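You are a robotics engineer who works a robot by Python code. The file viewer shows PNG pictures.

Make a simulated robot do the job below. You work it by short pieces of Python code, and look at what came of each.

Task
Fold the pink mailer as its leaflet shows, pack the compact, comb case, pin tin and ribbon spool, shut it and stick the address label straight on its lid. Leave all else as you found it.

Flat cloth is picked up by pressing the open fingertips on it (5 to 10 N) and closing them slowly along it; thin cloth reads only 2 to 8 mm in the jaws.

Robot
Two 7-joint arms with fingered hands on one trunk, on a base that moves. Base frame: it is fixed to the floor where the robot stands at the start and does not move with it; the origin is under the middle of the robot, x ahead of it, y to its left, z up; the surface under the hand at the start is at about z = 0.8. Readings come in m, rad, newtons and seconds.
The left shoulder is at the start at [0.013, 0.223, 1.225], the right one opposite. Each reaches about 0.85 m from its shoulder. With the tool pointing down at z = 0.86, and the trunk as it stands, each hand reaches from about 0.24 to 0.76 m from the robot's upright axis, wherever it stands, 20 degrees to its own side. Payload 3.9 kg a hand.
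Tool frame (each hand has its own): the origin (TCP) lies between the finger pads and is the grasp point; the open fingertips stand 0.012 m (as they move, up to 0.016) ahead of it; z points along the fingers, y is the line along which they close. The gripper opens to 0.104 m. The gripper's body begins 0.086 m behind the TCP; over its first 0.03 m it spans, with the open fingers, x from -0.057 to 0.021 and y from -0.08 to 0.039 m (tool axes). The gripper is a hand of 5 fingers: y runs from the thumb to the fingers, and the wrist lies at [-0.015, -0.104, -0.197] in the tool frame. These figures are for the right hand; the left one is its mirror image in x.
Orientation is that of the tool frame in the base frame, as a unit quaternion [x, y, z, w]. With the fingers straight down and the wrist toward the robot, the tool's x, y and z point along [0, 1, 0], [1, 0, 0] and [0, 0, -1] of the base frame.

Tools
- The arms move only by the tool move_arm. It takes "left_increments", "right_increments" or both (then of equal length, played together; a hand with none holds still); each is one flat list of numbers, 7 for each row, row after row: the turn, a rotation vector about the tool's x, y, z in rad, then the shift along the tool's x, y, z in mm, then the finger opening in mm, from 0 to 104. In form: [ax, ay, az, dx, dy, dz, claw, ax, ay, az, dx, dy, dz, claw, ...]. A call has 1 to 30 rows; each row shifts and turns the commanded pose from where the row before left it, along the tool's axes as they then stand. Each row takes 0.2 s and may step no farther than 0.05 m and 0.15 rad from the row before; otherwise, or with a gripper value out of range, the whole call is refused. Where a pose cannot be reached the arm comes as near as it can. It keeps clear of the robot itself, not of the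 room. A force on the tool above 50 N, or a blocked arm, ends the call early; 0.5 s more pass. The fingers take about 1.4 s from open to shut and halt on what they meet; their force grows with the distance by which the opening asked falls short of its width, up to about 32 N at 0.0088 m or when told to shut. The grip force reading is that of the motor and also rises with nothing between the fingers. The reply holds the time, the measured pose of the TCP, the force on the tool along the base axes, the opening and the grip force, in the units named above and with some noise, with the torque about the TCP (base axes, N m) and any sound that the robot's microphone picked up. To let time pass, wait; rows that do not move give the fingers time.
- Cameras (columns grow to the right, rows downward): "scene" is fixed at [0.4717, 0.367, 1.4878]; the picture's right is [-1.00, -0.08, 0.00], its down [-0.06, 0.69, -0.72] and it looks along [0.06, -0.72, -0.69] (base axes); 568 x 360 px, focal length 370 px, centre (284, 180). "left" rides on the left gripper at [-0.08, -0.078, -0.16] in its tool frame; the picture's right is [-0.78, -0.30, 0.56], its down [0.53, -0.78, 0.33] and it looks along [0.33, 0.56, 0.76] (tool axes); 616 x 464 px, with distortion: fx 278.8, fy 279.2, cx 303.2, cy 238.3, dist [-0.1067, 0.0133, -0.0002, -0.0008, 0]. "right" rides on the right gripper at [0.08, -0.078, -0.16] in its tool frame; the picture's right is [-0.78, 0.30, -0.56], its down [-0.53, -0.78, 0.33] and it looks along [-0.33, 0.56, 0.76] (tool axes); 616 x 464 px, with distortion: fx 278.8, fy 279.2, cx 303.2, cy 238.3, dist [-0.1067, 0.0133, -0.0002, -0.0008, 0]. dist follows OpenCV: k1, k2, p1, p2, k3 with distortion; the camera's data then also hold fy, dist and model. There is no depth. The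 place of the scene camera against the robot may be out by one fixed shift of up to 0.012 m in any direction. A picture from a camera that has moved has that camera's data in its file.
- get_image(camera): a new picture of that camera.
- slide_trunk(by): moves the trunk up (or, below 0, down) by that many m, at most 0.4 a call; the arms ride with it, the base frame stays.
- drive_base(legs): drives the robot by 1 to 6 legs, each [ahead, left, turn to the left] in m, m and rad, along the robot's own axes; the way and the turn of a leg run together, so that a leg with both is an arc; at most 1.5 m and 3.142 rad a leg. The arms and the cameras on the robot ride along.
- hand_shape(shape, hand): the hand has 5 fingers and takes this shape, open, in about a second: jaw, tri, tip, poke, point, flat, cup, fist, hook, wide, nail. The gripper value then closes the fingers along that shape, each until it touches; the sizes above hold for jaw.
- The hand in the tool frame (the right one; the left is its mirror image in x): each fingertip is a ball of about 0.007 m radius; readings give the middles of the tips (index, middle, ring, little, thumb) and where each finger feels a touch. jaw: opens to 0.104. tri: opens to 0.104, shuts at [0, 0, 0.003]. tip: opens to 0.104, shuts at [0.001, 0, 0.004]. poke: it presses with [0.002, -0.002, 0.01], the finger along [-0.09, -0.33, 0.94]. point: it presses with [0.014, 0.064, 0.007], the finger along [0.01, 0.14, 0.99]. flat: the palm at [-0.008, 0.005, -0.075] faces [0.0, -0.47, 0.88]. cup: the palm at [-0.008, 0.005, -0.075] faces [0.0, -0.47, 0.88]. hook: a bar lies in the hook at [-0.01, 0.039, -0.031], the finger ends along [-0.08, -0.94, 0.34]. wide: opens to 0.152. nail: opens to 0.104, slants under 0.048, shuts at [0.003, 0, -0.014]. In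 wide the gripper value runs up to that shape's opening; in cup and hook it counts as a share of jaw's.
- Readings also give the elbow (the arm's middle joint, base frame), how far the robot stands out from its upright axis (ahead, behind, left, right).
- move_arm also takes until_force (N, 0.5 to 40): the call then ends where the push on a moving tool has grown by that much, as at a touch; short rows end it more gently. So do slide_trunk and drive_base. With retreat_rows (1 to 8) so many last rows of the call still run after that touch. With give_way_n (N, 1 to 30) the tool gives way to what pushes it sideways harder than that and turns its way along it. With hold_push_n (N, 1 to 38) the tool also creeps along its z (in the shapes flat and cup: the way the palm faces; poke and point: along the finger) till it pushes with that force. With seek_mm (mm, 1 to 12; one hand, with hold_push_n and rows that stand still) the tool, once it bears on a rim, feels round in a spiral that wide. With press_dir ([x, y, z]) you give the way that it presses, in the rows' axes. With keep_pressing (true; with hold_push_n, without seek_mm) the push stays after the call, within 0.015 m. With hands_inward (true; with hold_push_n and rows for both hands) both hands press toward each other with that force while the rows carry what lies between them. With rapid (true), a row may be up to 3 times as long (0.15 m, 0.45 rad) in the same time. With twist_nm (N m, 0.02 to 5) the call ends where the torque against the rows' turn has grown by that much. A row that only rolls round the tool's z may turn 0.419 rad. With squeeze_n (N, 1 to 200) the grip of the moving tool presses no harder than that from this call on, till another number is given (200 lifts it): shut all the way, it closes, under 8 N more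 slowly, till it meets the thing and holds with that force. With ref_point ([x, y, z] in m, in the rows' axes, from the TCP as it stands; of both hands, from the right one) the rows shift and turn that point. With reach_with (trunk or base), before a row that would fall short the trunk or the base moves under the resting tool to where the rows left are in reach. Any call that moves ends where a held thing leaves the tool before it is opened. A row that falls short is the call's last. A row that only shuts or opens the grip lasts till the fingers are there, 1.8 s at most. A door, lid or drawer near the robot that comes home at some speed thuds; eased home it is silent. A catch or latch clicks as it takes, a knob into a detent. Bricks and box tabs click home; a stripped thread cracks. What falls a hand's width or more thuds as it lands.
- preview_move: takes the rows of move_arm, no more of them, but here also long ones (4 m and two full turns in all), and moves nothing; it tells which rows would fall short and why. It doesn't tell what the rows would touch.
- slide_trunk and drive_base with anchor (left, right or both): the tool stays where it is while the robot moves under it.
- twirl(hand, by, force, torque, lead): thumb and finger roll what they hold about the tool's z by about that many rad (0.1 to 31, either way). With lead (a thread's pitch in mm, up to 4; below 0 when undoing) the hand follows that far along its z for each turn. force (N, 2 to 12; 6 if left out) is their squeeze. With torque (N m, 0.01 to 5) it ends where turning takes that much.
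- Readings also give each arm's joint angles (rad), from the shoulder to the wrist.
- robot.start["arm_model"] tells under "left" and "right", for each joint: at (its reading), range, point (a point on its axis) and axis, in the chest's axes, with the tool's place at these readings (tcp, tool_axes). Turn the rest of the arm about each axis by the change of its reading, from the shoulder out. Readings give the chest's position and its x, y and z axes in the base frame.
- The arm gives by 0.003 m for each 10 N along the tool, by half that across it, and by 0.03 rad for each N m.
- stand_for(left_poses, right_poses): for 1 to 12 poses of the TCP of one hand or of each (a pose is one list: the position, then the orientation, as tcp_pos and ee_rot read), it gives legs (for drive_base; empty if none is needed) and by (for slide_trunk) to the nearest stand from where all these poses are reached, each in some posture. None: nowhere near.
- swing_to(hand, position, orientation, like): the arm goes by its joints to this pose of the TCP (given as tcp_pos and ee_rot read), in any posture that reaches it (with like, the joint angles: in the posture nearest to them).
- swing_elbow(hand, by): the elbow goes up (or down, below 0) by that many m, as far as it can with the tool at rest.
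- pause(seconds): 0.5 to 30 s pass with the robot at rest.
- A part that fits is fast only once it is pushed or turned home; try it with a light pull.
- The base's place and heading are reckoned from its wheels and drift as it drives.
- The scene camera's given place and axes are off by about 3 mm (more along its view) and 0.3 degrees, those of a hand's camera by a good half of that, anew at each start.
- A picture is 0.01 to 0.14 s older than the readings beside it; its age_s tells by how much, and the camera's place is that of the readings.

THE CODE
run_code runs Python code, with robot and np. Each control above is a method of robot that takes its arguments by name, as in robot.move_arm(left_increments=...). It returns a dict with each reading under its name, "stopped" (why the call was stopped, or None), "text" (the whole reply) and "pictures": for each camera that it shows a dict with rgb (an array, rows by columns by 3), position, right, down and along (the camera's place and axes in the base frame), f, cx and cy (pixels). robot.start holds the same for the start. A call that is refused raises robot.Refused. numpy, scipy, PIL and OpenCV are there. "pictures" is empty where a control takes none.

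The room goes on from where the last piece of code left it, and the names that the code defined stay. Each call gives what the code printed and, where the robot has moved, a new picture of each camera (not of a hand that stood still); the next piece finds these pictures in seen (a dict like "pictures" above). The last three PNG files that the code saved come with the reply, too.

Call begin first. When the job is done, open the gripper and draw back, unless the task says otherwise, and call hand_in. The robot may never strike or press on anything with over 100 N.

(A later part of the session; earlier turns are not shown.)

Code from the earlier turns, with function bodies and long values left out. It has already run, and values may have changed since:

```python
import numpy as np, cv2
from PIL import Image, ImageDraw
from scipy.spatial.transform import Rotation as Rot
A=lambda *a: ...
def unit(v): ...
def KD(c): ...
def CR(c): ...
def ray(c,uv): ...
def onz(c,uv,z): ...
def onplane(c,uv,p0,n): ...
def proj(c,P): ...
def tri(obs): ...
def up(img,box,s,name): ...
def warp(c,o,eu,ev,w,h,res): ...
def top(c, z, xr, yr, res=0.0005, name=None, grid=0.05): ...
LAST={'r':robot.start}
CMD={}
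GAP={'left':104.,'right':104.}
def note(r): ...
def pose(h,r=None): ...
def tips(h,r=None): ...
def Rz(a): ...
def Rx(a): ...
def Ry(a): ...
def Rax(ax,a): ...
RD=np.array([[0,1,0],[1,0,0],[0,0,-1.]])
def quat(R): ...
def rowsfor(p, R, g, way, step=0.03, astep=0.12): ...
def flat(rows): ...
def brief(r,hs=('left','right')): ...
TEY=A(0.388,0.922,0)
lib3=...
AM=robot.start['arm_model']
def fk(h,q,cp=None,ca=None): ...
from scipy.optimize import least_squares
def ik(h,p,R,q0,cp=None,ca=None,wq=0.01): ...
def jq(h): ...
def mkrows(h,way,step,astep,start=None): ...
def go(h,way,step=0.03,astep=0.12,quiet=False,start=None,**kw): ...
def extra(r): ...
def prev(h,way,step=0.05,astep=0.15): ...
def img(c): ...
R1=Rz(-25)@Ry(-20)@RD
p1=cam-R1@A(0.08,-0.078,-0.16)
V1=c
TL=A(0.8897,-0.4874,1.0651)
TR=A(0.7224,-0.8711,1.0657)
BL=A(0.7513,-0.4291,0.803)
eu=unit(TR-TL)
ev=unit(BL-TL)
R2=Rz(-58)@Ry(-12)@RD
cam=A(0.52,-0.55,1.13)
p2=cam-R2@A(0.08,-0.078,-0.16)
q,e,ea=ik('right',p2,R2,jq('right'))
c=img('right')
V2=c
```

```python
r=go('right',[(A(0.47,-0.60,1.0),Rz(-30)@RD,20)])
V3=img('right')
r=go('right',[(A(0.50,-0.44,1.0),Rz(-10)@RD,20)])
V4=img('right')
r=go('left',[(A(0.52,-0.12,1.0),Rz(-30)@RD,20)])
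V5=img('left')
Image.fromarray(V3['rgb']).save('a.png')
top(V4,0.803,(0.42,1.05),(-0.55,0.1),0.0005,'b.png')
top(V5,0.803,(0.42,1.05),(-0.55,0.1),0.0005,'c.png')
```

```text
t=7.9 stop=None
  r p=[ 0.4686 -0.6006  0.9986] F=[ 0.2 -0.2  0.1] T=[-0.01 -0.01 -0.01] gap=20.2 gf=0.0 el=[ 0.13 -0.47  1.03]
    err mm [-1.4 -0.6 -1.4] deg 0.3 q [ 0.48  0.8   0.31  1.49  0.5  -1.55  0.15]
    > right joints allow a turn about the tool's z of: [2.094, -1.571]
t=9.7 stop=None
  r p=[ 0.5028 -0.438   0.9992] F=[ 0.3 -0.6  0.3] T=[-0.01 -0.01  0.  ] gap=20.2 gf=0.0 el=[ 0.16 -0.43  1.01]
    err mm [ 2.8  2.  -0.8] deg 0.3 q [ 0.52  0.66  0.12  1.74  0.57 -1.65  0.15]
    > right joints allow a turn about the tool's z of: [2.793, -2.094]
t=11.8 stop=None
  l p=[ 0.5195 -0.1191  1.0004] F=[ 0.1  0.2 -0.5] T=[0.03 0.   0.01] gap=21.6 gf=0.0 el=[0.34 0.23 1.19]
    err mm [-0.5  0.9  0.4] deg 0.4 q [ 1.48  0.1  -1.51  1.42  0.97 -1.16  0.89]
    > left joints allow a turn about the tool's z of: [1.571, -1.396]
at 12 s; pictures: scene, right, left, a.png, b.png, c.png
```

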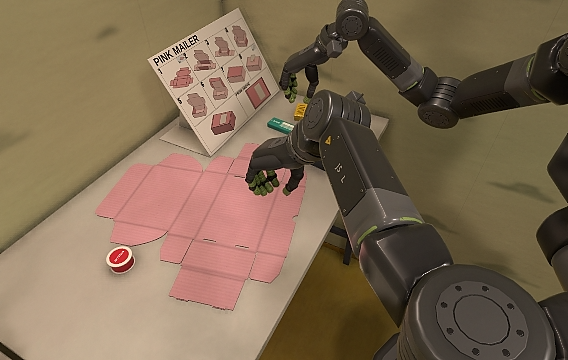

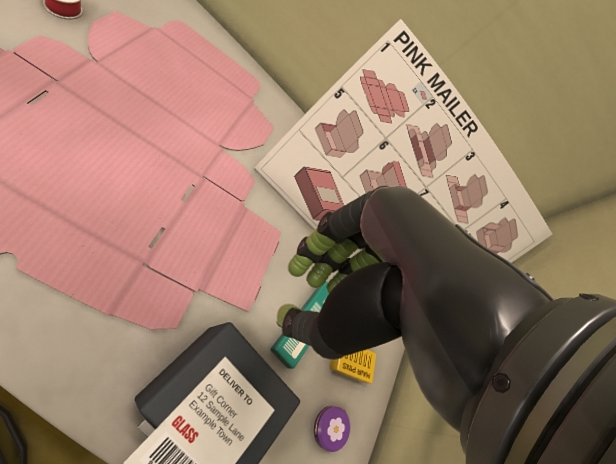

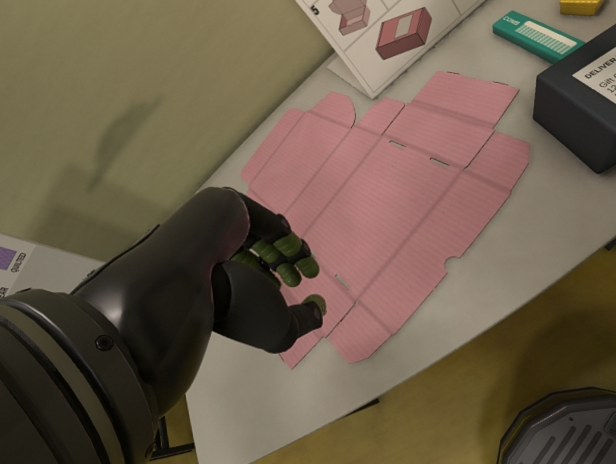

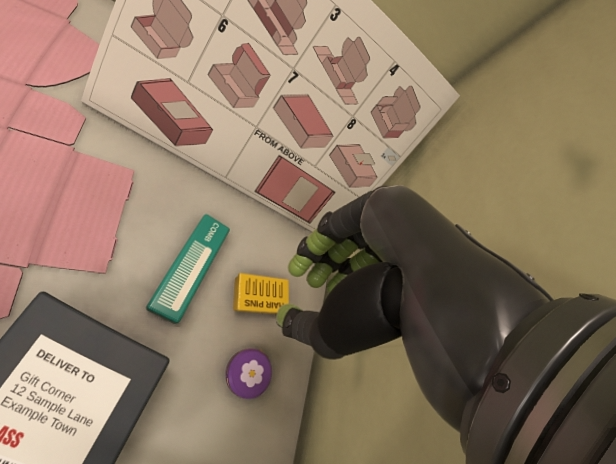

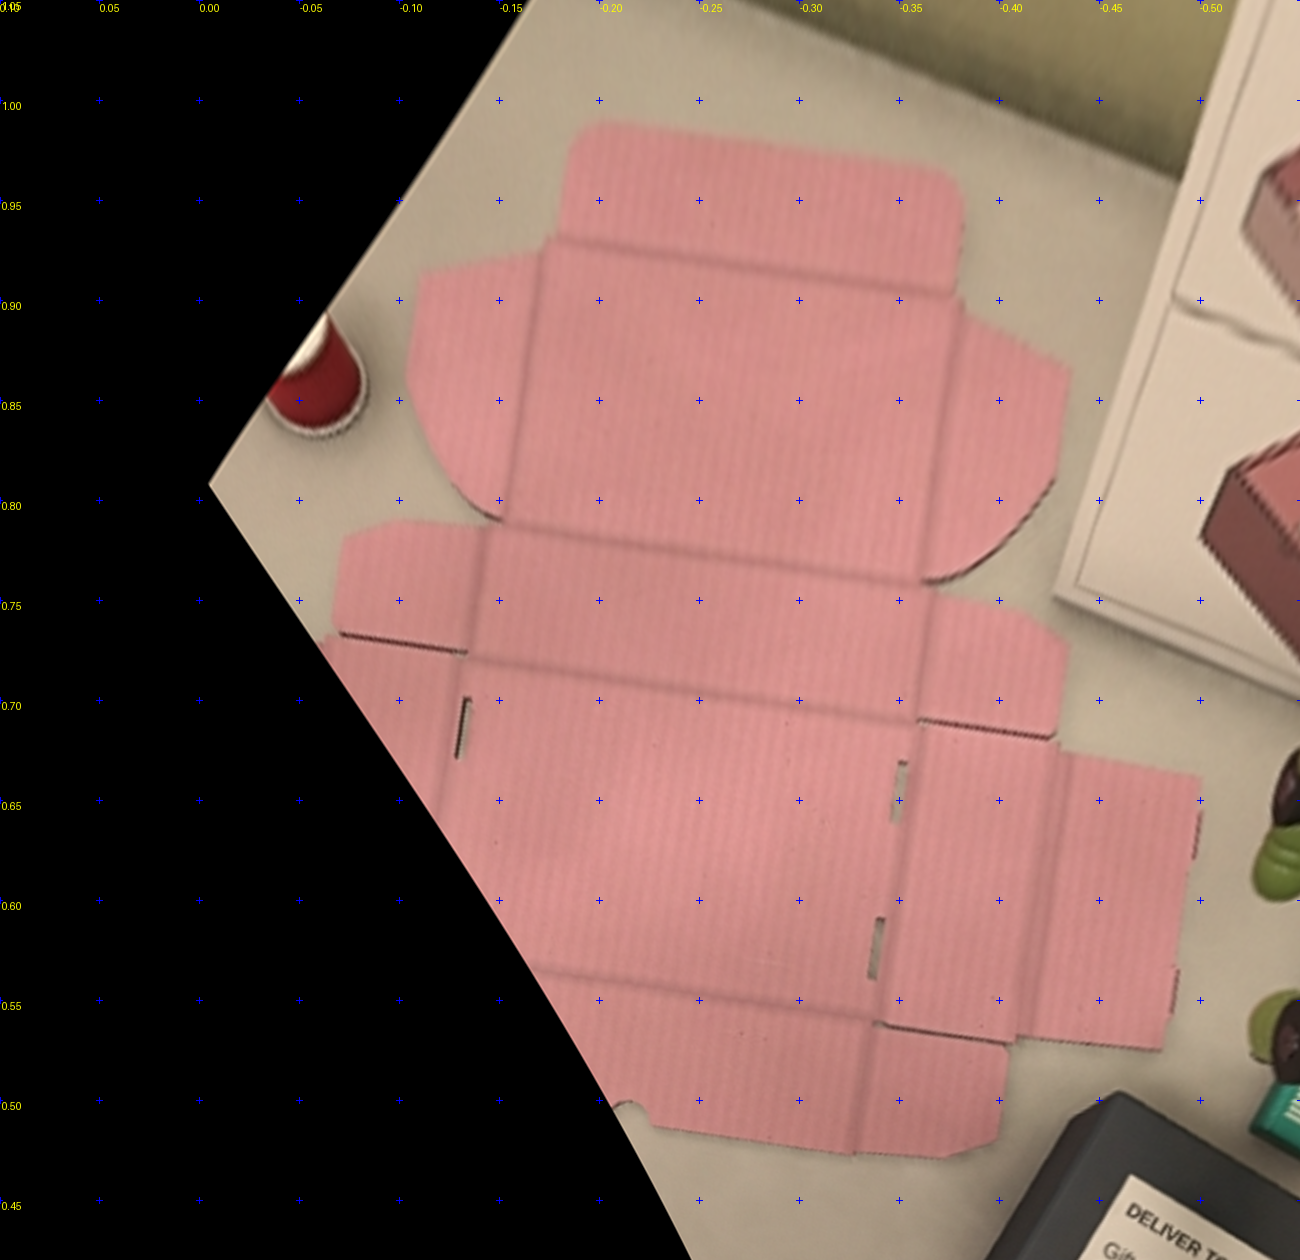

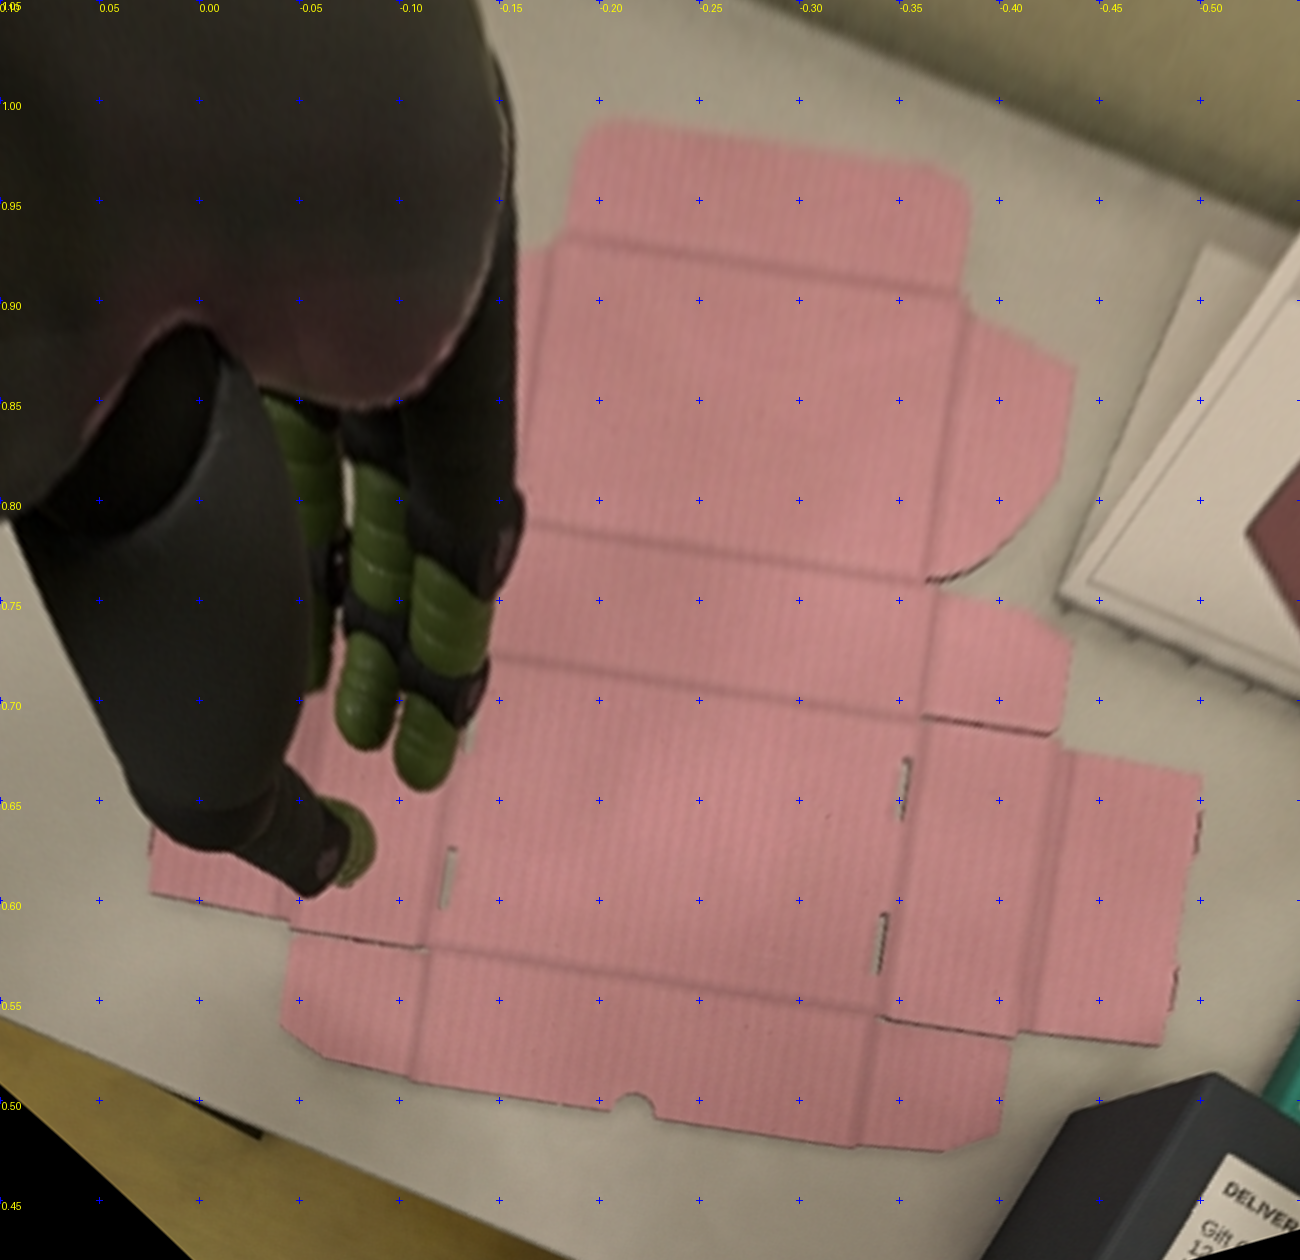

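```python
lib4 = r'''
TW=Rz(22.8)   # base -> work frame
def cw(c):
    if c.get('W'): return c
    d=dict(c)
    for k in ('position','right','down','along'): d[k]=TW@A(c[k])
    d['W']=True; return d
def pose(h,r=None):
    r=r or LAST['r']; return TW@A(r[h+'_tcp_pos']),TW@Rot.from_quat(r[h+'_ee_rot']).as_matrix()
def force(h,r=None):
    r=r or LAST['r']; return TW@A(r[h+'_wrist_force'])
def torque(h,r=None):
    r=r or LAST['r']; return TW@A(r[h+'_wrist_torque'])
def img(c):
    r=robot.get_image(camera=c); return cw(r['pictures'][c])
def brief(r,hs=('left','right')):
    s='t=%.1f stop=%s'%(r['time_s'],r['stopped'])
    for h in hs:
        s+='\n  %s p=%s F=%s T=%s gap=%.1f gf=%.1f el=%s'%(h[0],pose(h,r)[0],force(h,r).round(1),torque(h,r).round(2),r[h+'_finger_gap']*1000,r[h+'_gripper_force'],(TW@A(r[h+'_elbow'])).round(2))
    print(s)
def chest(): return TW@A(LAST['r']['chest position']), TW@A(LAST['r']['chest axes']).T
def fk(h,q,cp=None,ca=None):
    m=AM[h]; R=np.eye(3); t=np.zeros(3); pts=[]; axs=[]
    for i in range(7):
        p=R@A(m['point'][i])+t; a=R@unit(m['axis'][i]); pts.append(p); axs.append(a)
        Ri=cv2.Rodrigues(a*(q[i]-m['at'][i]))[0]; R=Ri@R; t=Ri@(t-p)+p
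    tcp=R@A(m['tcp'])+t; Rt=R@A(m['tool_axes']).T
    c0,C0=chest()
    cp=c0 if cp is None else cp; C=C0 if ca is None else ca
    return C@tcp+cp, C@Rt, A(pts)@C.T+cp, A(axs)@C.T
def extra(r):
    for l in r['text'].split('\n'):
        k=l.split(':')[0]
        if k not in robot.start and l.strip() and 'joints allow' not in l: print('    >',l)
def swing(h,p,R,like=None):
    kw={} if like is None else {'like':[float(x) for x in like]}
    r=note(robot.swing_to(hand=h,position=(TW.T@A(p)).tolist(),orientation=quat(TW.T@R),**kw)); brief(r,(h,)); print('   q',jq(h).round(2)); extra(r); return r
def shape(h,s):
    r=note(robot.hand_shape(shape=s,hand=h)); GAP[h]=min(104.,round(r[h+'_finger_gap']*1000)) if s!='wide' else 152.
    print(h,s,'gap',r[h+'_finger_gap'],'tips',A(r[h+'_fingertips']).tolist()); extra(r); return r
'''
open('lib4.py','w').write(lib4); exec(lib4)
S0={k:cw(v) for k,v in robot.start['pictures'].items()}
V1,V2,V3,V4,V5=[cw(v) for v in (V1,V2,V3,V4,V5)]
print('under-table thing',tri([(S0['right'],(17,187)),(V5,(379,400))]))
print('base front',tri([(S0['left'],(500,412)),(V5,(560,392))]))
r=note(robot.drive_base(legs=[[0.04,0.07,0.0],[0.03,0.0,float(np.radians(-22.8))+0.002]])); brief(r); print(r['robot x, y, heading'],r['stands out']); extra(r)
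print(TW@A(r['robot x, y, heading'][0],r['robot x, y, heading'][1],0))
cl=img('left'); cr=img('right')
top(cl,0.8,(0.2,1.15),(-0.6,0.6),0.001,'a.png'); top(cr,0.8,(0.2,1.15),(-0.6,0.6),0.001,'b.png')
```

```text
under-table thing (array([0.498 , 0.4615, 0.0043]), [0.0038, 0.0038])
base front (array([0.4622, 0.0327, 1.3034]), [0.0002, 0.0002])
t=14.4 stop=None
  l p=[ 0.5591 -0.028   1.0013] F=[-0.3  0.3 -0.1] T=[-0.01 -0.01 -0.03] gap=19.2 gf=0.0 el=[0.37 0.33 1.19]
  r p=[ 0.5442 -0.3481  0.9982] F=[-0.9  0.3  0.2] T=[0.01 0.02 0.  ] gap=20.2 gf=0.1 el=[ 0.2  -0.34  1.01]
[0.0678, 0.0639, -0.388] [0.584, 0.342, 0.293, 0.505]
[0.0377 0.0852 0.    ]
at 14 s; pictures: scene, right, left, a.png, b.png
```

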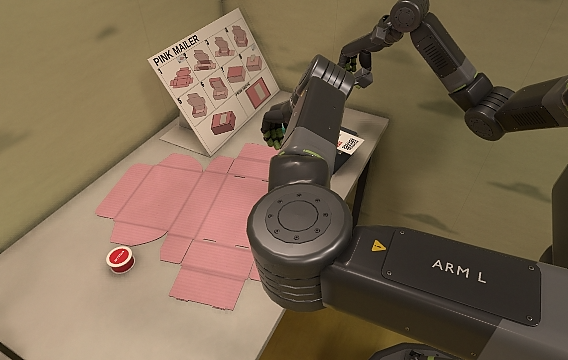

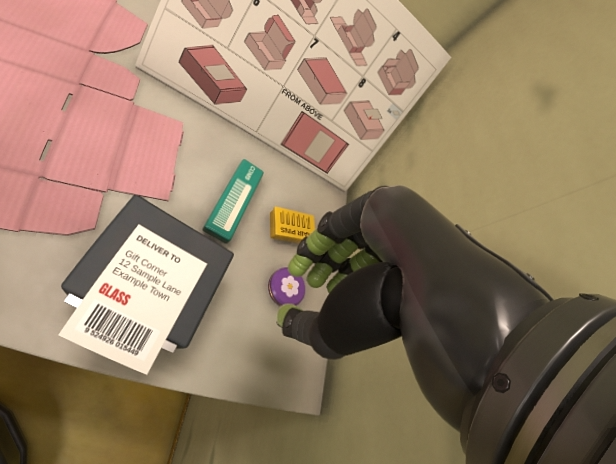

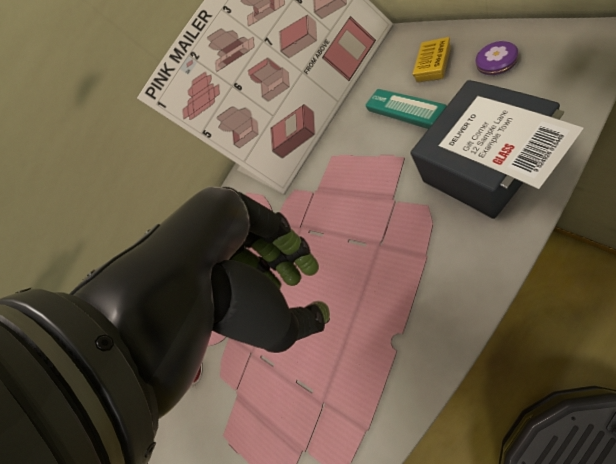

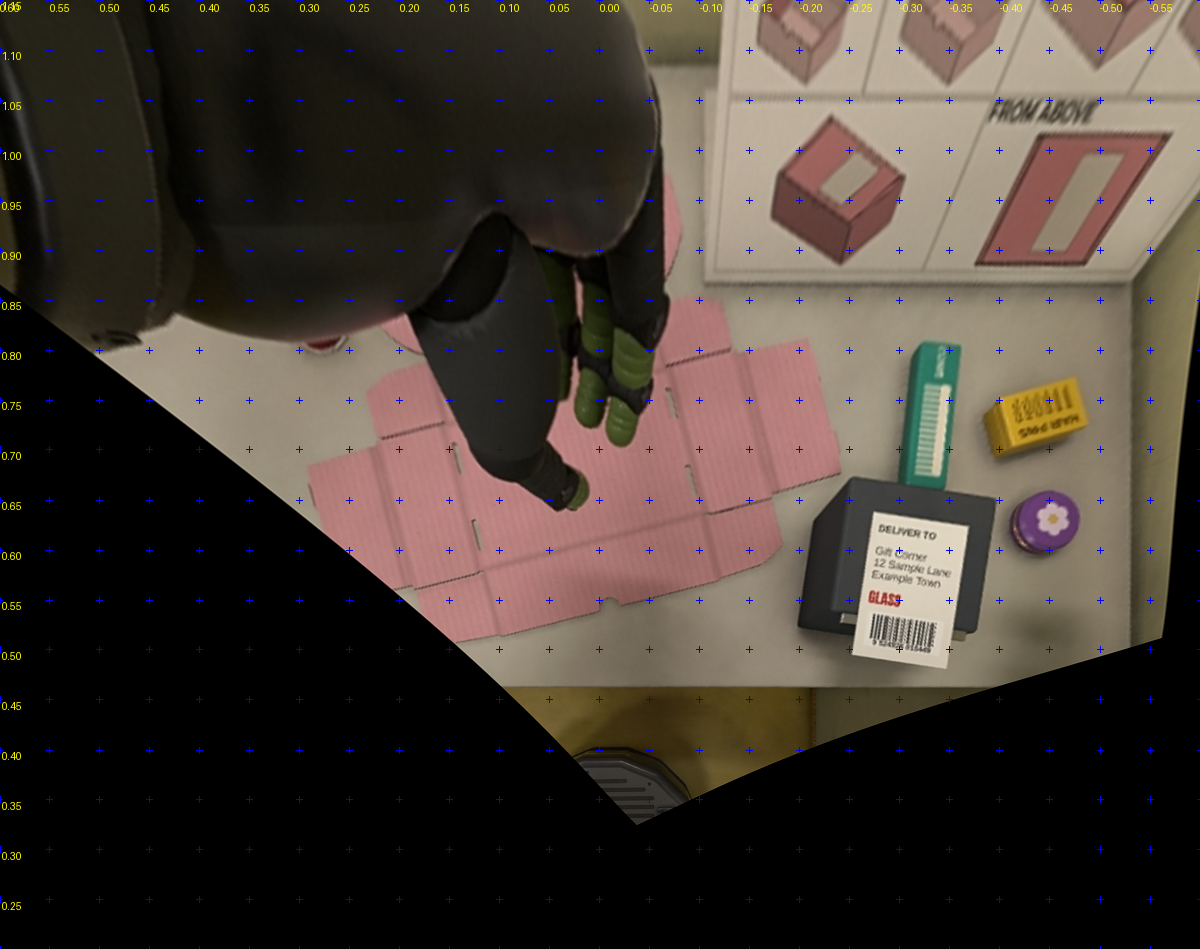

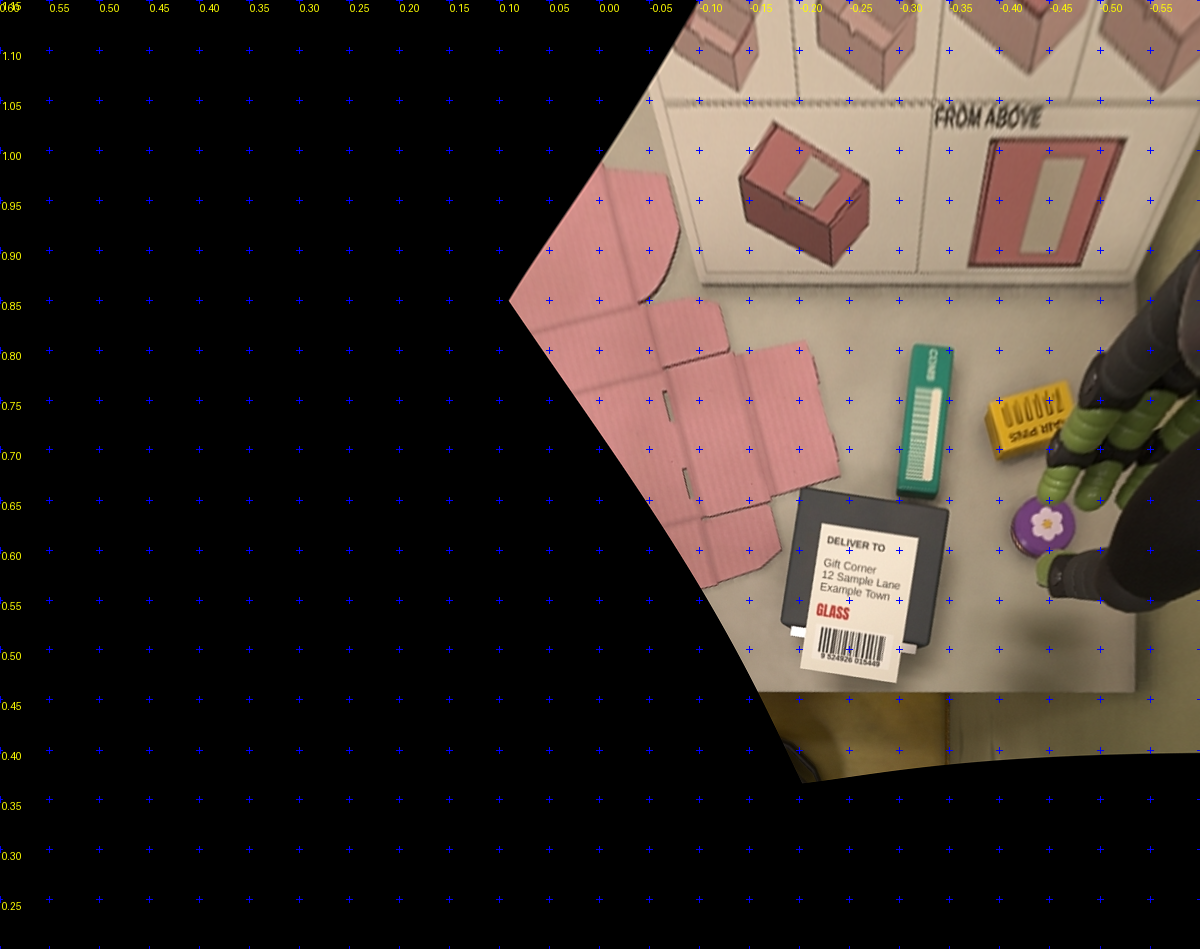

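```python
r=go('left',[(A(0.58,0.12,1.0),Rz(-20)@RD,30)])
r=note(robot.swing_elbow(hand='left',by=-0.12)); brief(r)
r=go('right',[(A(0.55,-0.15,1.0),Rz(30)@RD,20)])
shape('left','nail')
cl=img('left'); cr=img('right')
print(proj(cr,tips('left')))
```

```text
t=15.8 stop=None
  l p=[0.5794 0.1189 1.0005] F=[ 0.5  0.2 -0.1] T=[0.01 0.   0.03] gap=27.2 gf=0.0 el=[0.35 0.44 1.19]
    err mm [-0.6 -1.1  0.5] deg 0.3 q [ 1.46  0.46 -1.48  1.65  0.96 -1.18  0.91]
t=17.2 stop=None
  l p=[0.5795 0.1189 1.0001] F=[-0.3  0.4  0.2] T=[ 0.03 -0.01  0.02] gap=27.2 gf=0.0 el=[0.32 0.39 1.07]
  r p=[ 0.5447 -0.3477  0.9994] F=[0.1 0.  0.3] T=[-0.03 -0.03  0.  ] gap=20.2 gf=0.1 el=[ 0.2  -0.34  1.01]
t=19.1 stop=None
  r p=[ 0.5481 -0.1497  0.9998] F=[ 0.2 -0.3  0.5] T=[ 0.04 -0.02  0.02] gap=20.2 gf=0.0 el=[ 0.24 -0.29  1.  ]
    err mm [-1.9  0.3 -0.2] deg 0.1 q [ 0.65  0.49 -0.17  1.83  0.79 -1.68 -0.11]
left nail gap 0.0991 tips [[0.0, 0.058, 0.0022], [0.0092, -0.0031, -0.0433], [0.025, -0.007, -0.0518], [0.0358, -0.009, -0.0562], [0.0003, -0.0586, 0.0023]]
[[ 217.5485   21.2812]
 [ 160.7582  -61.1673]
 [ 155.9941  -86.3371]
 [ 153.0611 -101.6224]
 [  75.2892  -21.2096]]
at 20 s; pictures: scene, right, left
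```

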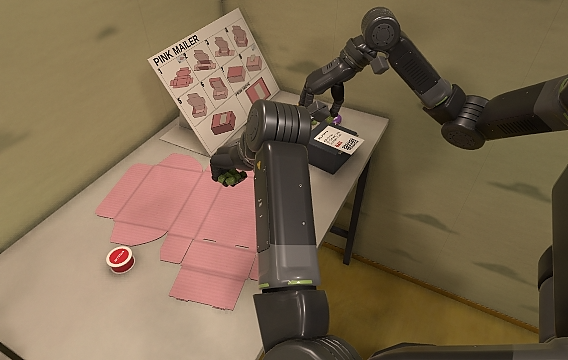

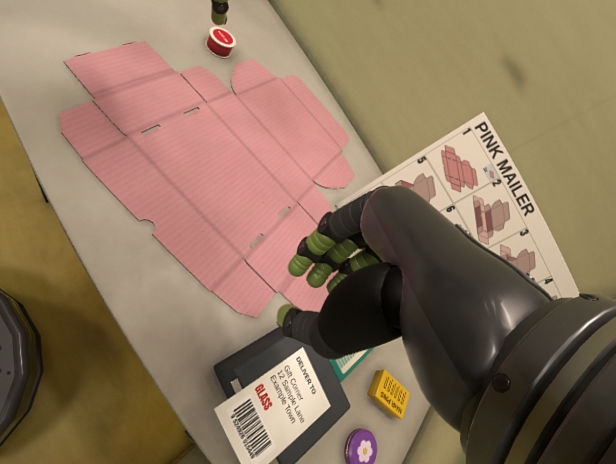

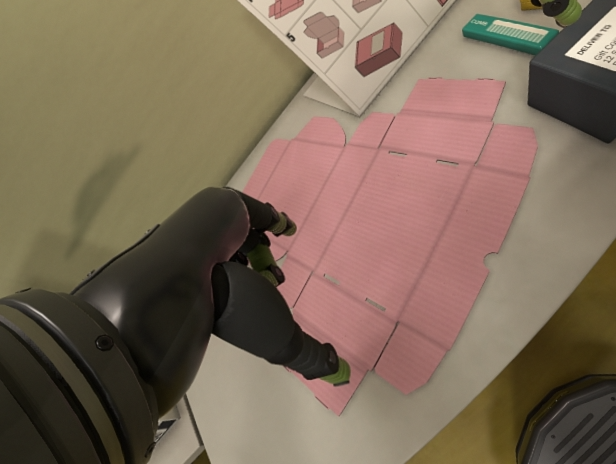

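```python
r=go('left',[(A(0.60,0.10,0.89),RD,60)])
Rr=Rz(70)@Ry(-25)@RD
r=go('right',[(A(0.62,-0.07,0.96),Rr,20)])
ims=[]
for g in (100,48,30,12):
    r=go('left',[(CMD['left'][0],RD,g,3)],quiet=True)
    cr=img('right'); p,R=pose('left')
    print(g,r['left_finger_gap'],A(r['left_fingertips'])[[0,4]].tolist())
    w=warp(cr,p+R@A(0,-0.09,-0.11),R[:,1],R[:,2],0.18,0.135,0.00025)
    ims.append(w)
Image.fromarray(np.vstack([np.hstack(ims[:2]),np.hstack(ims[2:])])).save('a.png')
```

```text
t=21.4 stop=None
  l p=[0.601  0.1007 0.8884] F=[-0.9  0.4  0.2] T=[ 0.03 -0.04  0.  ] gap=60.5 gf=0.0 el=[0.3  0.35 1.03]
    err mm [ 1.   0.7 -1.6] deg 0.3 q [ 0.89  0.15 -0.97  1.41  0.29 -1.42  0.9 ]
t=23.5 stop=None
  r p=[ 0.6236 -0.0711  0.9597] F=[ 0.  -0.5  0. ] T=[ 0.01 -0.01 -0.01] gap=20.2 gf=0.1 el=[ 0.28 -0.23  1.01]
    err mm [ 3.6 -1.1 -0.3] deg 0.4 q [ 0.77  0.31 -0.11  1.17  1.33 -1.45 -1.11]
100 0.0956 [[-0.0002, 0.056, 0.0034], [0.0006, -0.0569, 0.0021]]
48 0.0558 [[-0.0006, 0.0262, -0.0078], [-0.0014, -0.0272, -0.0095]]
30 0.0274 [[-0.003, 0.0189, -0.0138], [-0.0018, -0.0198, -0.0149]]
12 0.0123 [[-0.0042, 0.0106, -0.0143], [-0.0025, -0.0129, -0.0155]]
at 28 s; pictures: scene, right, left, a.png
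```

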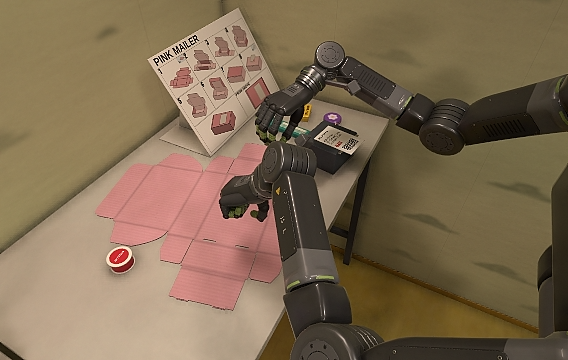

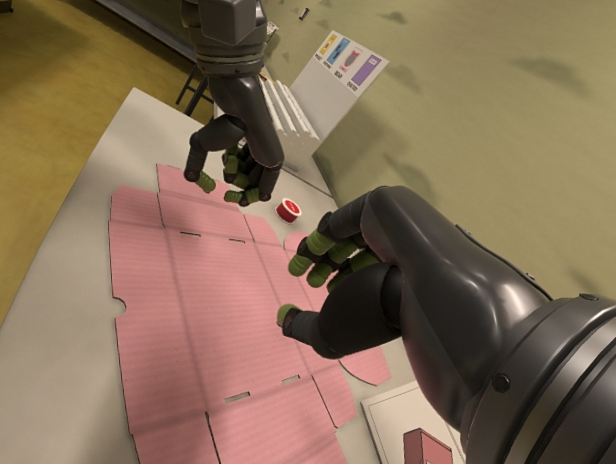

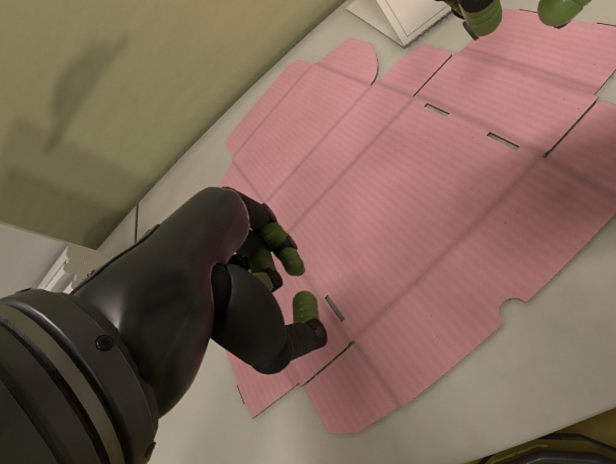

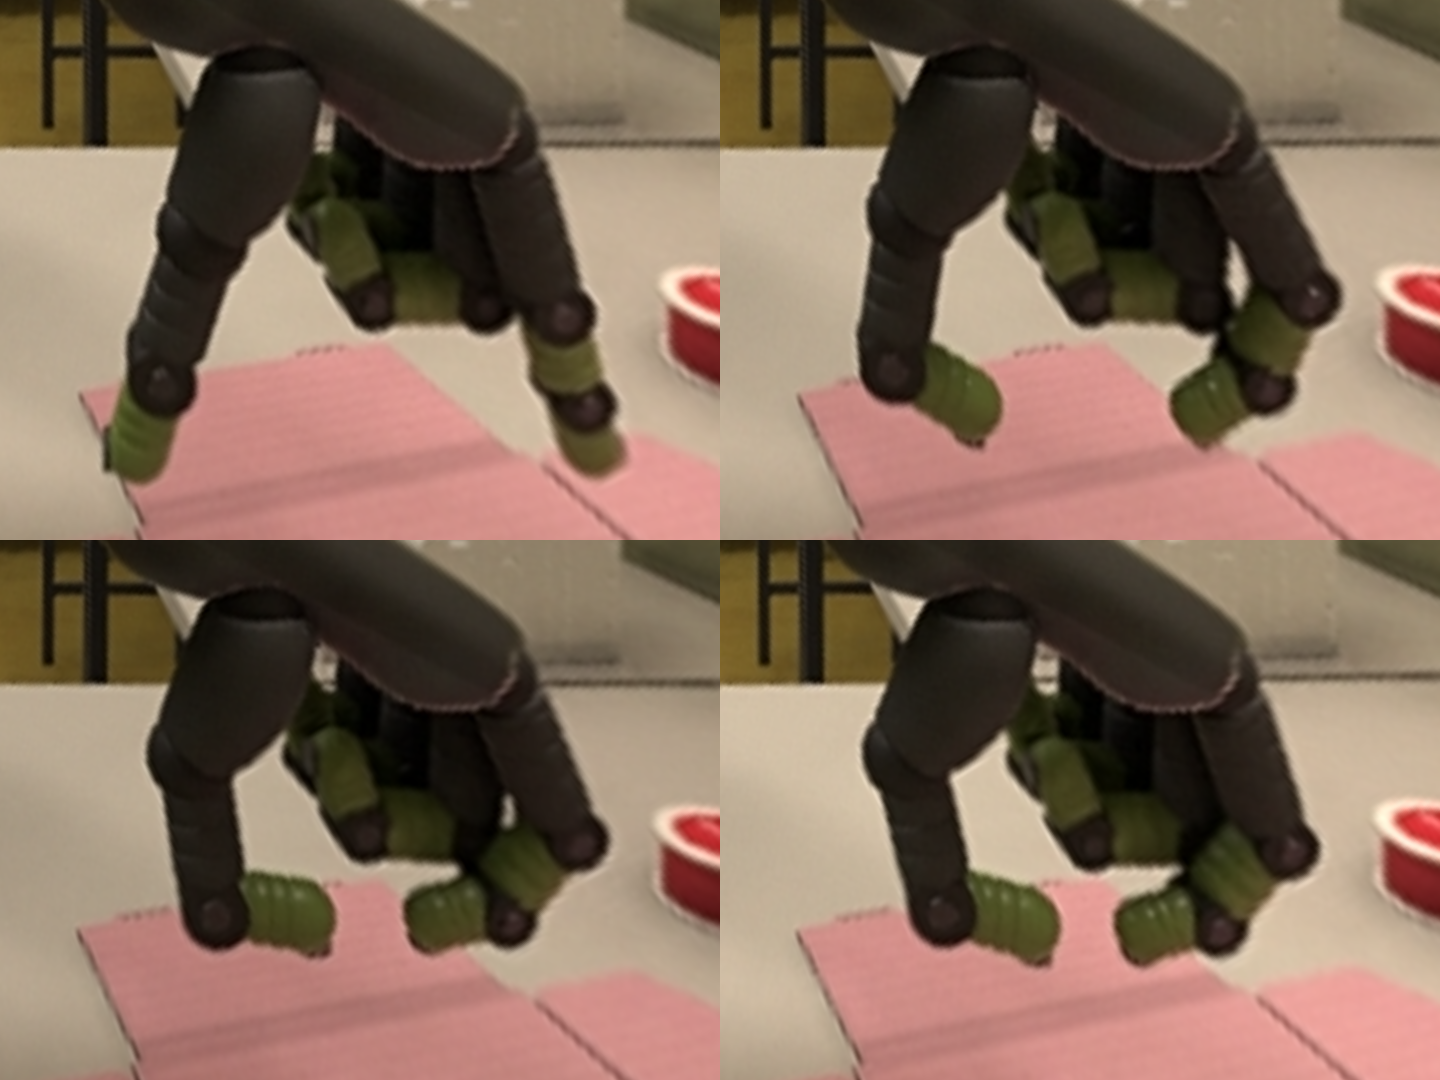

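```python
r=go('right',[(A(0.52,-0.15,1.0),Rz(30)@RD,20)])
r=go('left',[(A(0.58,0.22,1.0),Rz(-10)@RD,80)])
shape('left','tri')
r=note(robot.drive_base(legs=[[0.08,0.02,0.0]])); brief(r); print(r['robot x, y, heading'],r['stands out']); extra(r)
r=go('left',[(A(0.72,0.33,0.95),Rz(-10)@RD,85)])
cl=img('left'); cr=img('right'); cs=img('scene')
top(cl,0.83,(0.7,0.95),(0.15,0.4),0.0004,'a.png'); top(cr,0.83,(0.7,0.95),(0.15,0.4),0.0004,'b.png')
```

```text
t=29.8 stop=None
  r p=[ 0.5173 -0.1499  1.0006] F=[-0.7  0.  -0.2] T=[-0.03 -0.02 -0.01] gap=20.2 gf=0.1 el=[ 0.23 -0.3   1.  ]
    err mm [-2.7  0.1  0.6] deg 0.2 q [ 0.58  0.53 -0.15  1.95  0.83 -1.7  -0.05]
t=31.7 stop=None
  l p=[0.5819 0.221  0.9987] F=[ 0.2  0.3 -0.2] T=[ 0.   -0.01  0.02] gap=79.0 gf=0.1 el=[0.29 0.46 1.06]
    err mm [ 1.9  1.  -1.3] deg 0.3 q [ 0.96  0.49 -0.78  1.75  0.64 -1.54  0.62]
left tri gap 0.0971 tips [[-0.0087, 0.0592, 0.0029], [0.0089, 0.0551, 0.0043], [0.025, -0.0075, -0.0561], [0.0351, -0.0081, -0.0619], [-0.0009, -0.0591, 0.0019]]
t=34.3 stop=None
  l p=[0.6598 0.2412 0.9992] F=[0.3 0.4 0.4] T=[ 0.01 -0.02  0.  ] gap=98.9 gf=0.0 el=[0.37 0.48 1.07]
  r p=[ 0.5956 -0.1263  1.0002] F=[-0.4  0.3  0.8] T=[0.03 0.01 0.  ] gap=20.2 gf=0.0 el=[ 0.3  -0.28  1.  ]
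[0.146, 0.0587, -0.387] [0.623, 0.341, 0.444, 0.46]
t=36.4 stop=None
  l p=[0.7201 0.3334 0.9505] F=[-0.8  0.7  0. ] T=[-0.   -0.02  0.03] gap=83.9 gf=0.1 el=[0.36 0.5  1.07]
    err mm [0.1 3.4 0.5] deg 0.2 q [ 0.93  0.57 -0.73  1.45  0.73 -1.28  0.36]
at 36 s; pictures: scene, right, left, a.png, b.png
```

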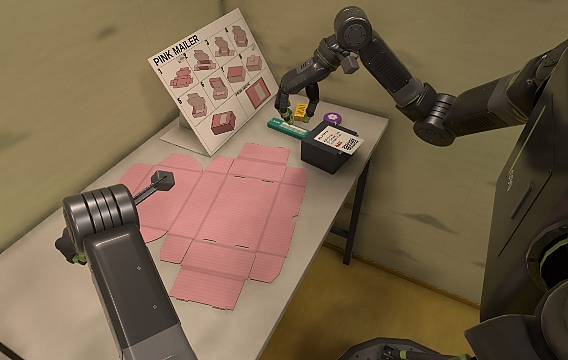

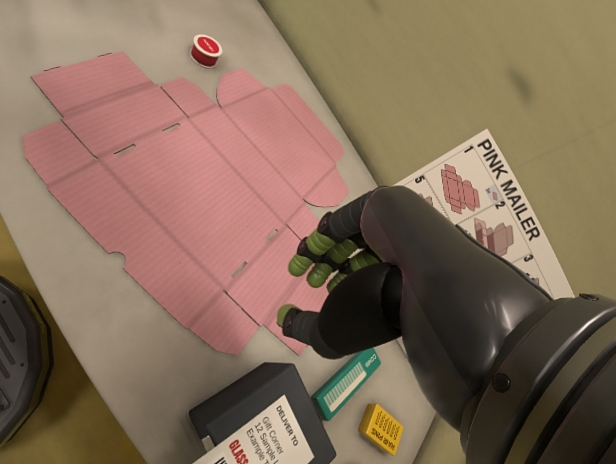

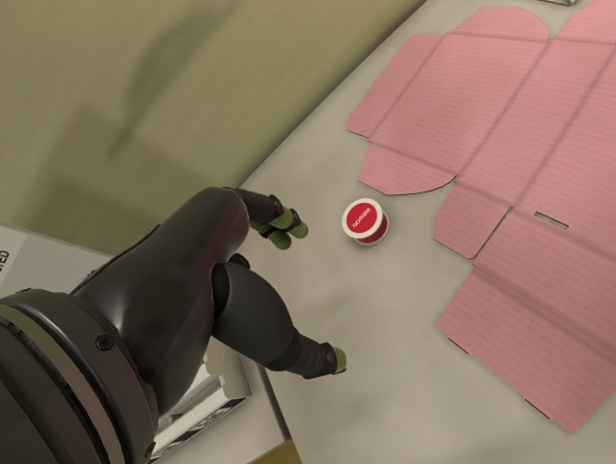

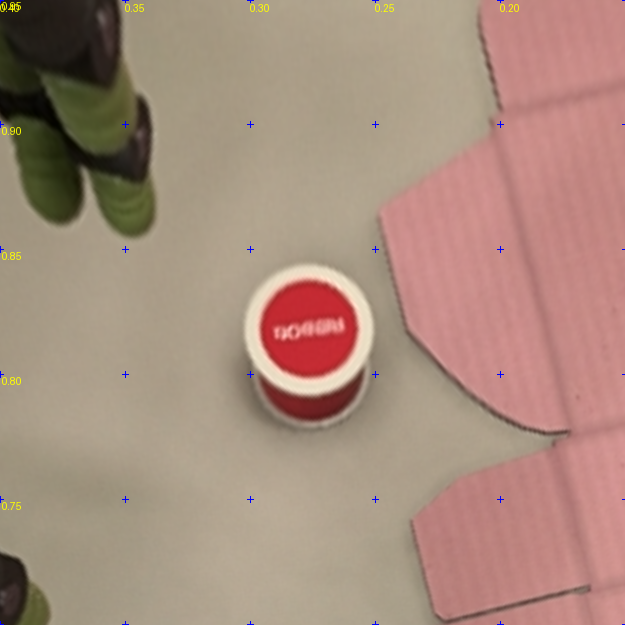

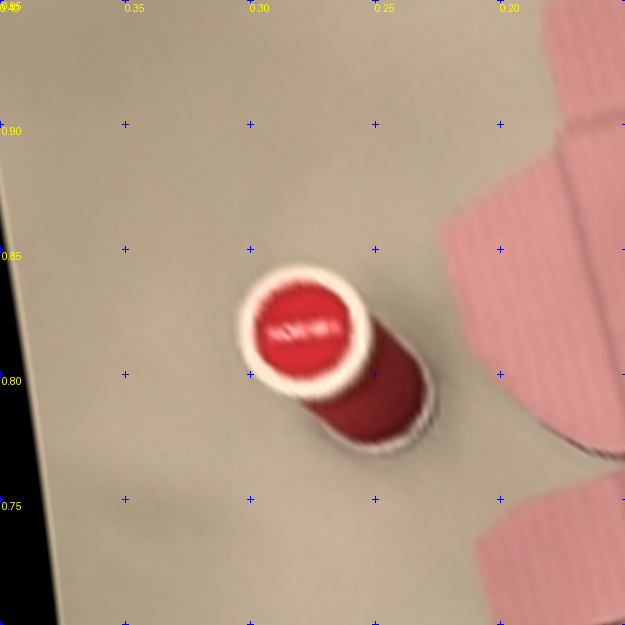

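```python
Rg=Rz(10)@RD
r=go('left',[(A(0.818,0.277,0.89),Rg,80)])
r=go('left',[(A(0.818,0.277,0.818),Rg,80)],until_force=6)
r=go('left',[(None,None,0,1)],squeeze_n=10)
print(r['text'])
```

```text
t=37.9 stop=None
  l p=[0.8193 0.2701 0.8887] F=[0.3 0.  0.2] T=[ 0.02 -0.02  0.  ] gap=80.1 gf=0.0 el=[0.43 0.36 1.09]
    err mm [ 1.3 -6.9 -1.3] deg 0.4 q [ 1.11  0.14 -0.81  0.72  0.39 -1.07  0.62]
t=41.3 stop=None
  l p=[0.8153 0.2786 0.8195] F=[ 0.2  0.3 -0.5] T=[ 0.02 -0.02  0.04] gap=80.1 gf=0.1 el=[0.42 0.34 1.08]
    err mm [-2.7  1.6  1.5] deg 0.2 q [ 1.08  0.07 -0.8   0.49  0.37 -0.85  0.6 ]
t=44.0 stop=None
  l p=[0.8153 0.2785 0.8191] F=[ 0.1 -0.4  0.6] T=[-0.    0.01 -0.02] gap=38.8 gf=7.1 el=[0.42 0.34 1.08]
    err mm [-0.1 -0.1 -0.4] deg 0.0 q [ 1.08  0.07 -0.8   0.49  0.37 -0.85  0.6 ]
    > left_mean force: [0.09, 0.04, -0.04]
    > left_touch: [[-0.0072, 0.0216, 0.0037], [0.0052, 0.0199, 0.0037], -, -, [-0.0013, -0.0242, 0.0023]]
    > right_mean force: [-0.04, 0.06, 0.0]
time_s: 44.0
left_tcp_pos: [0.8595, -0.0592, 0.8191]
left_ee_rot: [0.782, 0.623, 0.0, 0.001]
left_wrist_force: [-0.1, -0.4, 0.6]
left_mean force: [0.09, 0.04, -0.04]
left_wrist_torque: [0.0, 0.01, -0.02]
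left_finger_gap: 0.0388
left_gripper_force: 7.1
left_shape: tri
left_fingertips: [[-0.009, 0.0244, 0.0042], [0.0087, 0.0249, 0.0035], [0.0247, -0.0067, -0.0624], [0.0358, -0.0073, -0.0682], [0.0001, -0.0303, 0.0034]]
left_touch: [[-0.0072, 0.0216, 0.0037], [0.0052, 0.0199, 0.0037], -, -, [-0.0013, -0.0242, 0.0023]]
left_joint angles: [1.075, 0.073, -0.803, 0.492, 0.37, -0.846, 0.602]
left_elbow: [0.5205, 0.1524, 1.0785]
right_tcp_pos: [0.4999, -0.3485, 1.0007]
right_ee_rot: [0.661, 0.75, 0.0, 0.0]
right_wrist_force: [-0.2, 0.4, -0.7]
right_mean force: [-0.04, 0.06, 0.0]
right_wrist_torque: [0.01, -0.02, -0.01]
right_finger_gap: 0.0202
right_gripper_force: 0.2
right_shape: jaw
right_fingertips: [[0.0056, 0.0168, 0.0045], [-0.0109, 0.0166, 0.0037], [-0.0282, 0.0183, -0.0003], [-0.0428, 0.0205, -0.0126], [0.0004, -0.0182, 0.0028]]
right_joint angles: [0.578, 0.534, -0.148, 1.95, 0.827, -1.705, -0.052]
right_elbow: [0.1694, -0.3725, 0.9965]
left joints allow a turn about the tool's z of: [0.349, -0.175]
trunk travel left (down, up): [-0.34, 0.052]
robot x, y, heading: [0.1459, 0.0587, -0.387]
stands out: [0.763, 0.341, 0.307, 0.461]
chest position: [0.1259, 0.0624, 1.2254]
chest axes: [[0.9258, -0.3778, -0.013], [0.3779, 0.9259, 0.0008], [0.0117, -0.0057, 0.9999]]
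at 44 s; pictures: scene, left
```

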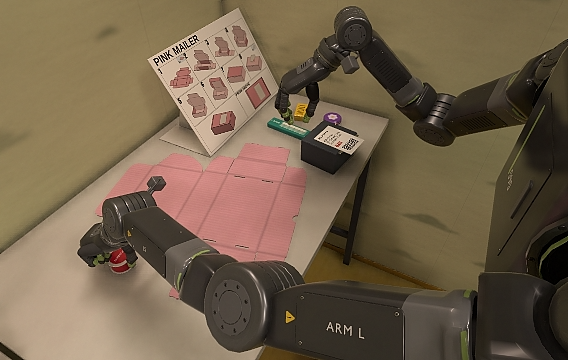

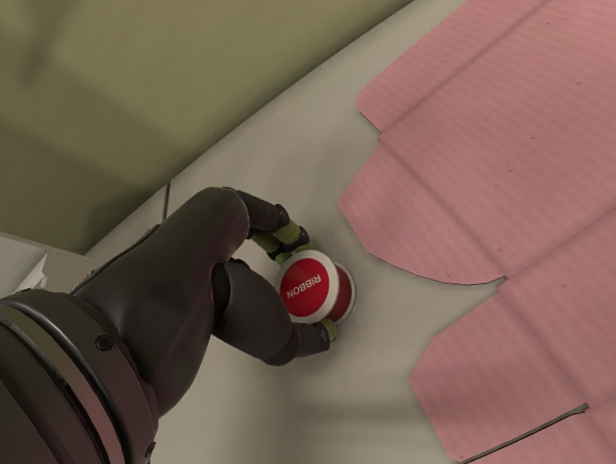

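```python
def hold(h,n=2,**kw):
    r=note(robot.move_arm(**{h+'_increments':flat([[0,0,0,0,0,0,GAP[h]]]*n)},**kw)); return r
r=go('left',[(A(0.805,0.285,0.86),Rg,0),(A(0.775,0.455,0.86),Rz(20)@RD,0),(A(0.775,0.455,0.83),None,0)],step=0.02)
r=note(robot.pause(seconds=1.0)); brief(r,('left',))
r=go('left',[(A(0.775,0.455,0.812),None,0)],step=0.003,until_force=2)
```

```text
t=47.3 stop=None
  l p=[0.7779 0.456  0.8275] F=[ 0.6 -0.1 -0.1] T=[0.   0.02 0.01] gap=39.1 gf=7.3 el=[0.37 0.47 1.05]
    err mm [ 2.9  1.  -2.5] deg 0.3 q [ 0.93  0.46 -0.74  0.86  0.47 -0.97  0.62]
    > left_touch: [[-0.0084, 0.0209, 0.0037], [0.0057, 0.0195, 0.004], -, -, [-0.0006, -0.0257, 0.002]]
t=48.3 stop=None
  l p=[0.7778 0.4562 0.8275] F=[0.  1.  0.2] T=[0.01 0.02 0.02] gap=39.1 gf=7.3 el=[0.37 0.47 1.05]
t=49.9 stop=stopped in row 6 (left hand): the force on the tool changed by as much as was asked; the commanded pose now lies on the row's line, as far along as the tool got
  l p=[0.7748 0.4538 0.8189] F=[0.4 0.3 0.4] T=[ 0.   -0.01  0.03] gap=38.7 gf=8.0 el=[0.37 0.47 1.05]
    err mm [-0.2 -1.2  6.9] deg 0.0 q [ 0.91  0.46 -0.74  0.86  0.46 -0.96  0.63]
    > left_touch: [[-0.0079, 0.0208, 0.0039], [0.0061, 0.0201, 0.0041], -, -, [-0.0026, -0.0245, 0.0015]]
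    > stopped in row 6 (left hand): the force on the tool changed by as much as was asked; the commanded pose now lies on the row's line, as far along as the tool got
at 50 s; pictures: scene, left
```

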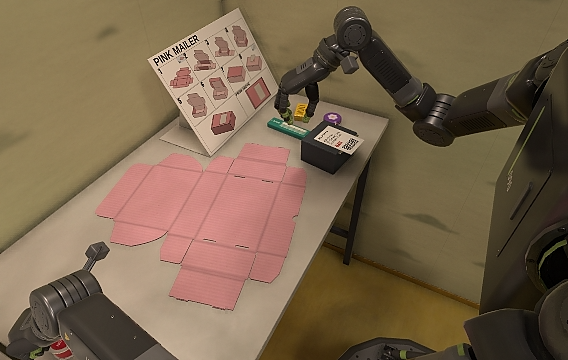

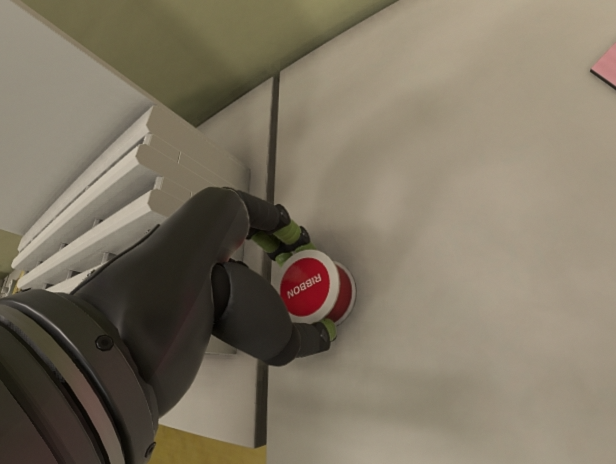

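```python
r=go('left',[(None,None,72,1)])
r=go('left',[(A(0.765,0.45,0.93),None,72)])
cl=img('left'); SPOOL=A(0.775,0.455,0.8)
def gc(h,way,**kw): return go(h,way,start=CMD[h],**kw)
r=gc('left',[(A(0.62,0.25,0.93),Rz(-20)@RD,72)])
r=gc('left',[(A(0.62,0.20,0.90),Rz(-40)@RD,72)])
r=gc('left',[(A(0.62,0.25,0.93),Rz(-20)@RD,72)])
r=gc('left',[(A(0.60,0.25,0.93),Rz(-20)@RD,72)])
```

```text
t=51.7 stop=None
  l p=[0.7751 0.4553 0.8187] F=[0.1 0.3 0.1] T=[ 0.02 -0.01  0.02] gap=73.3 gf=0.0 el=[0.37 0.47 1.05]
    err mm [ 0.3  1.5 -0.2] deg 0.0 q [ 0.92  0.46 -0.74  0.85  0.46 -0.95  0.63]
    > left_mean force: [-0.06, 0.15, 0.01]
    > right_mean force: [0.01, 0.18, -0.04]
t=53.0 stop=None
  l p=[0.7664 0.4522 0.9313] F=[-0.3 -0.2 -0.9] T=[ 0.    0.   -0.02] gap=73.5 gf=0.0 el=[0.37 0.5  1.08]
    err mm [1.4 2.2 1.3] deg 0.0 q [ 0.98  0.56 -0.68  1.14  0.5  -1.26  0.64]
t=55.4 stop=None
  l p=[0.6195 0.2501 0.9337] F=[-0.1  0.3 -0.8] T=[-0.   -0.02  0.02] gap=73.5 gf=0.0 el=[0.33 0.51 1.04]
    err mm [-0.5  0.1  3.7] deg 0.3 q [ 0.78  0.61 -0.8   1.85  0.69 -1.36  0.5 ]
t=56.7 stop=None
  l p=[0.6202 0.1987 0.9049] F=[0.5 0.7 0.4] T=[0.04 0.01 0.  ] gap=73.5 gf=0.1 el=[0.34 0.48 1.03]
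    err mm [ 0.2 -1.3  4.9] deg 0.4 q [ 0.81  0.54 -0.87  1.72  0.84 -1.21  0.16]
t=57.6 stop=None
  l p=[0.62   0.2484 0.9323] F=[ 0.3  0.5 -0.3] T=[-0.02  0.05  0.  ] gap=73.5 gf=0.1 el=[0.33 0.51 1.03]
    err mm [-0.  -1.6  2.3] deg 0.5 q [ 0.78  0.61 -0.8   1.85  0.68 -1.35  0.5 ]
t=58.3 stop=None
  l p=[0.6007 0.2504 0.9326] F=[ 0.4 -0.1 -0.5] T=[ 0.02 -0.02 -0.01] gap=73.5 gf=0.0 el=[0.32 0.52 1.03]
    err mm [0.7 0.4 2.6] deg 0.3 q [ 0.74  0.64 -0.79  1.92  0.67 -1.37  0.53]
at 58 s; pictures: scene, left
```

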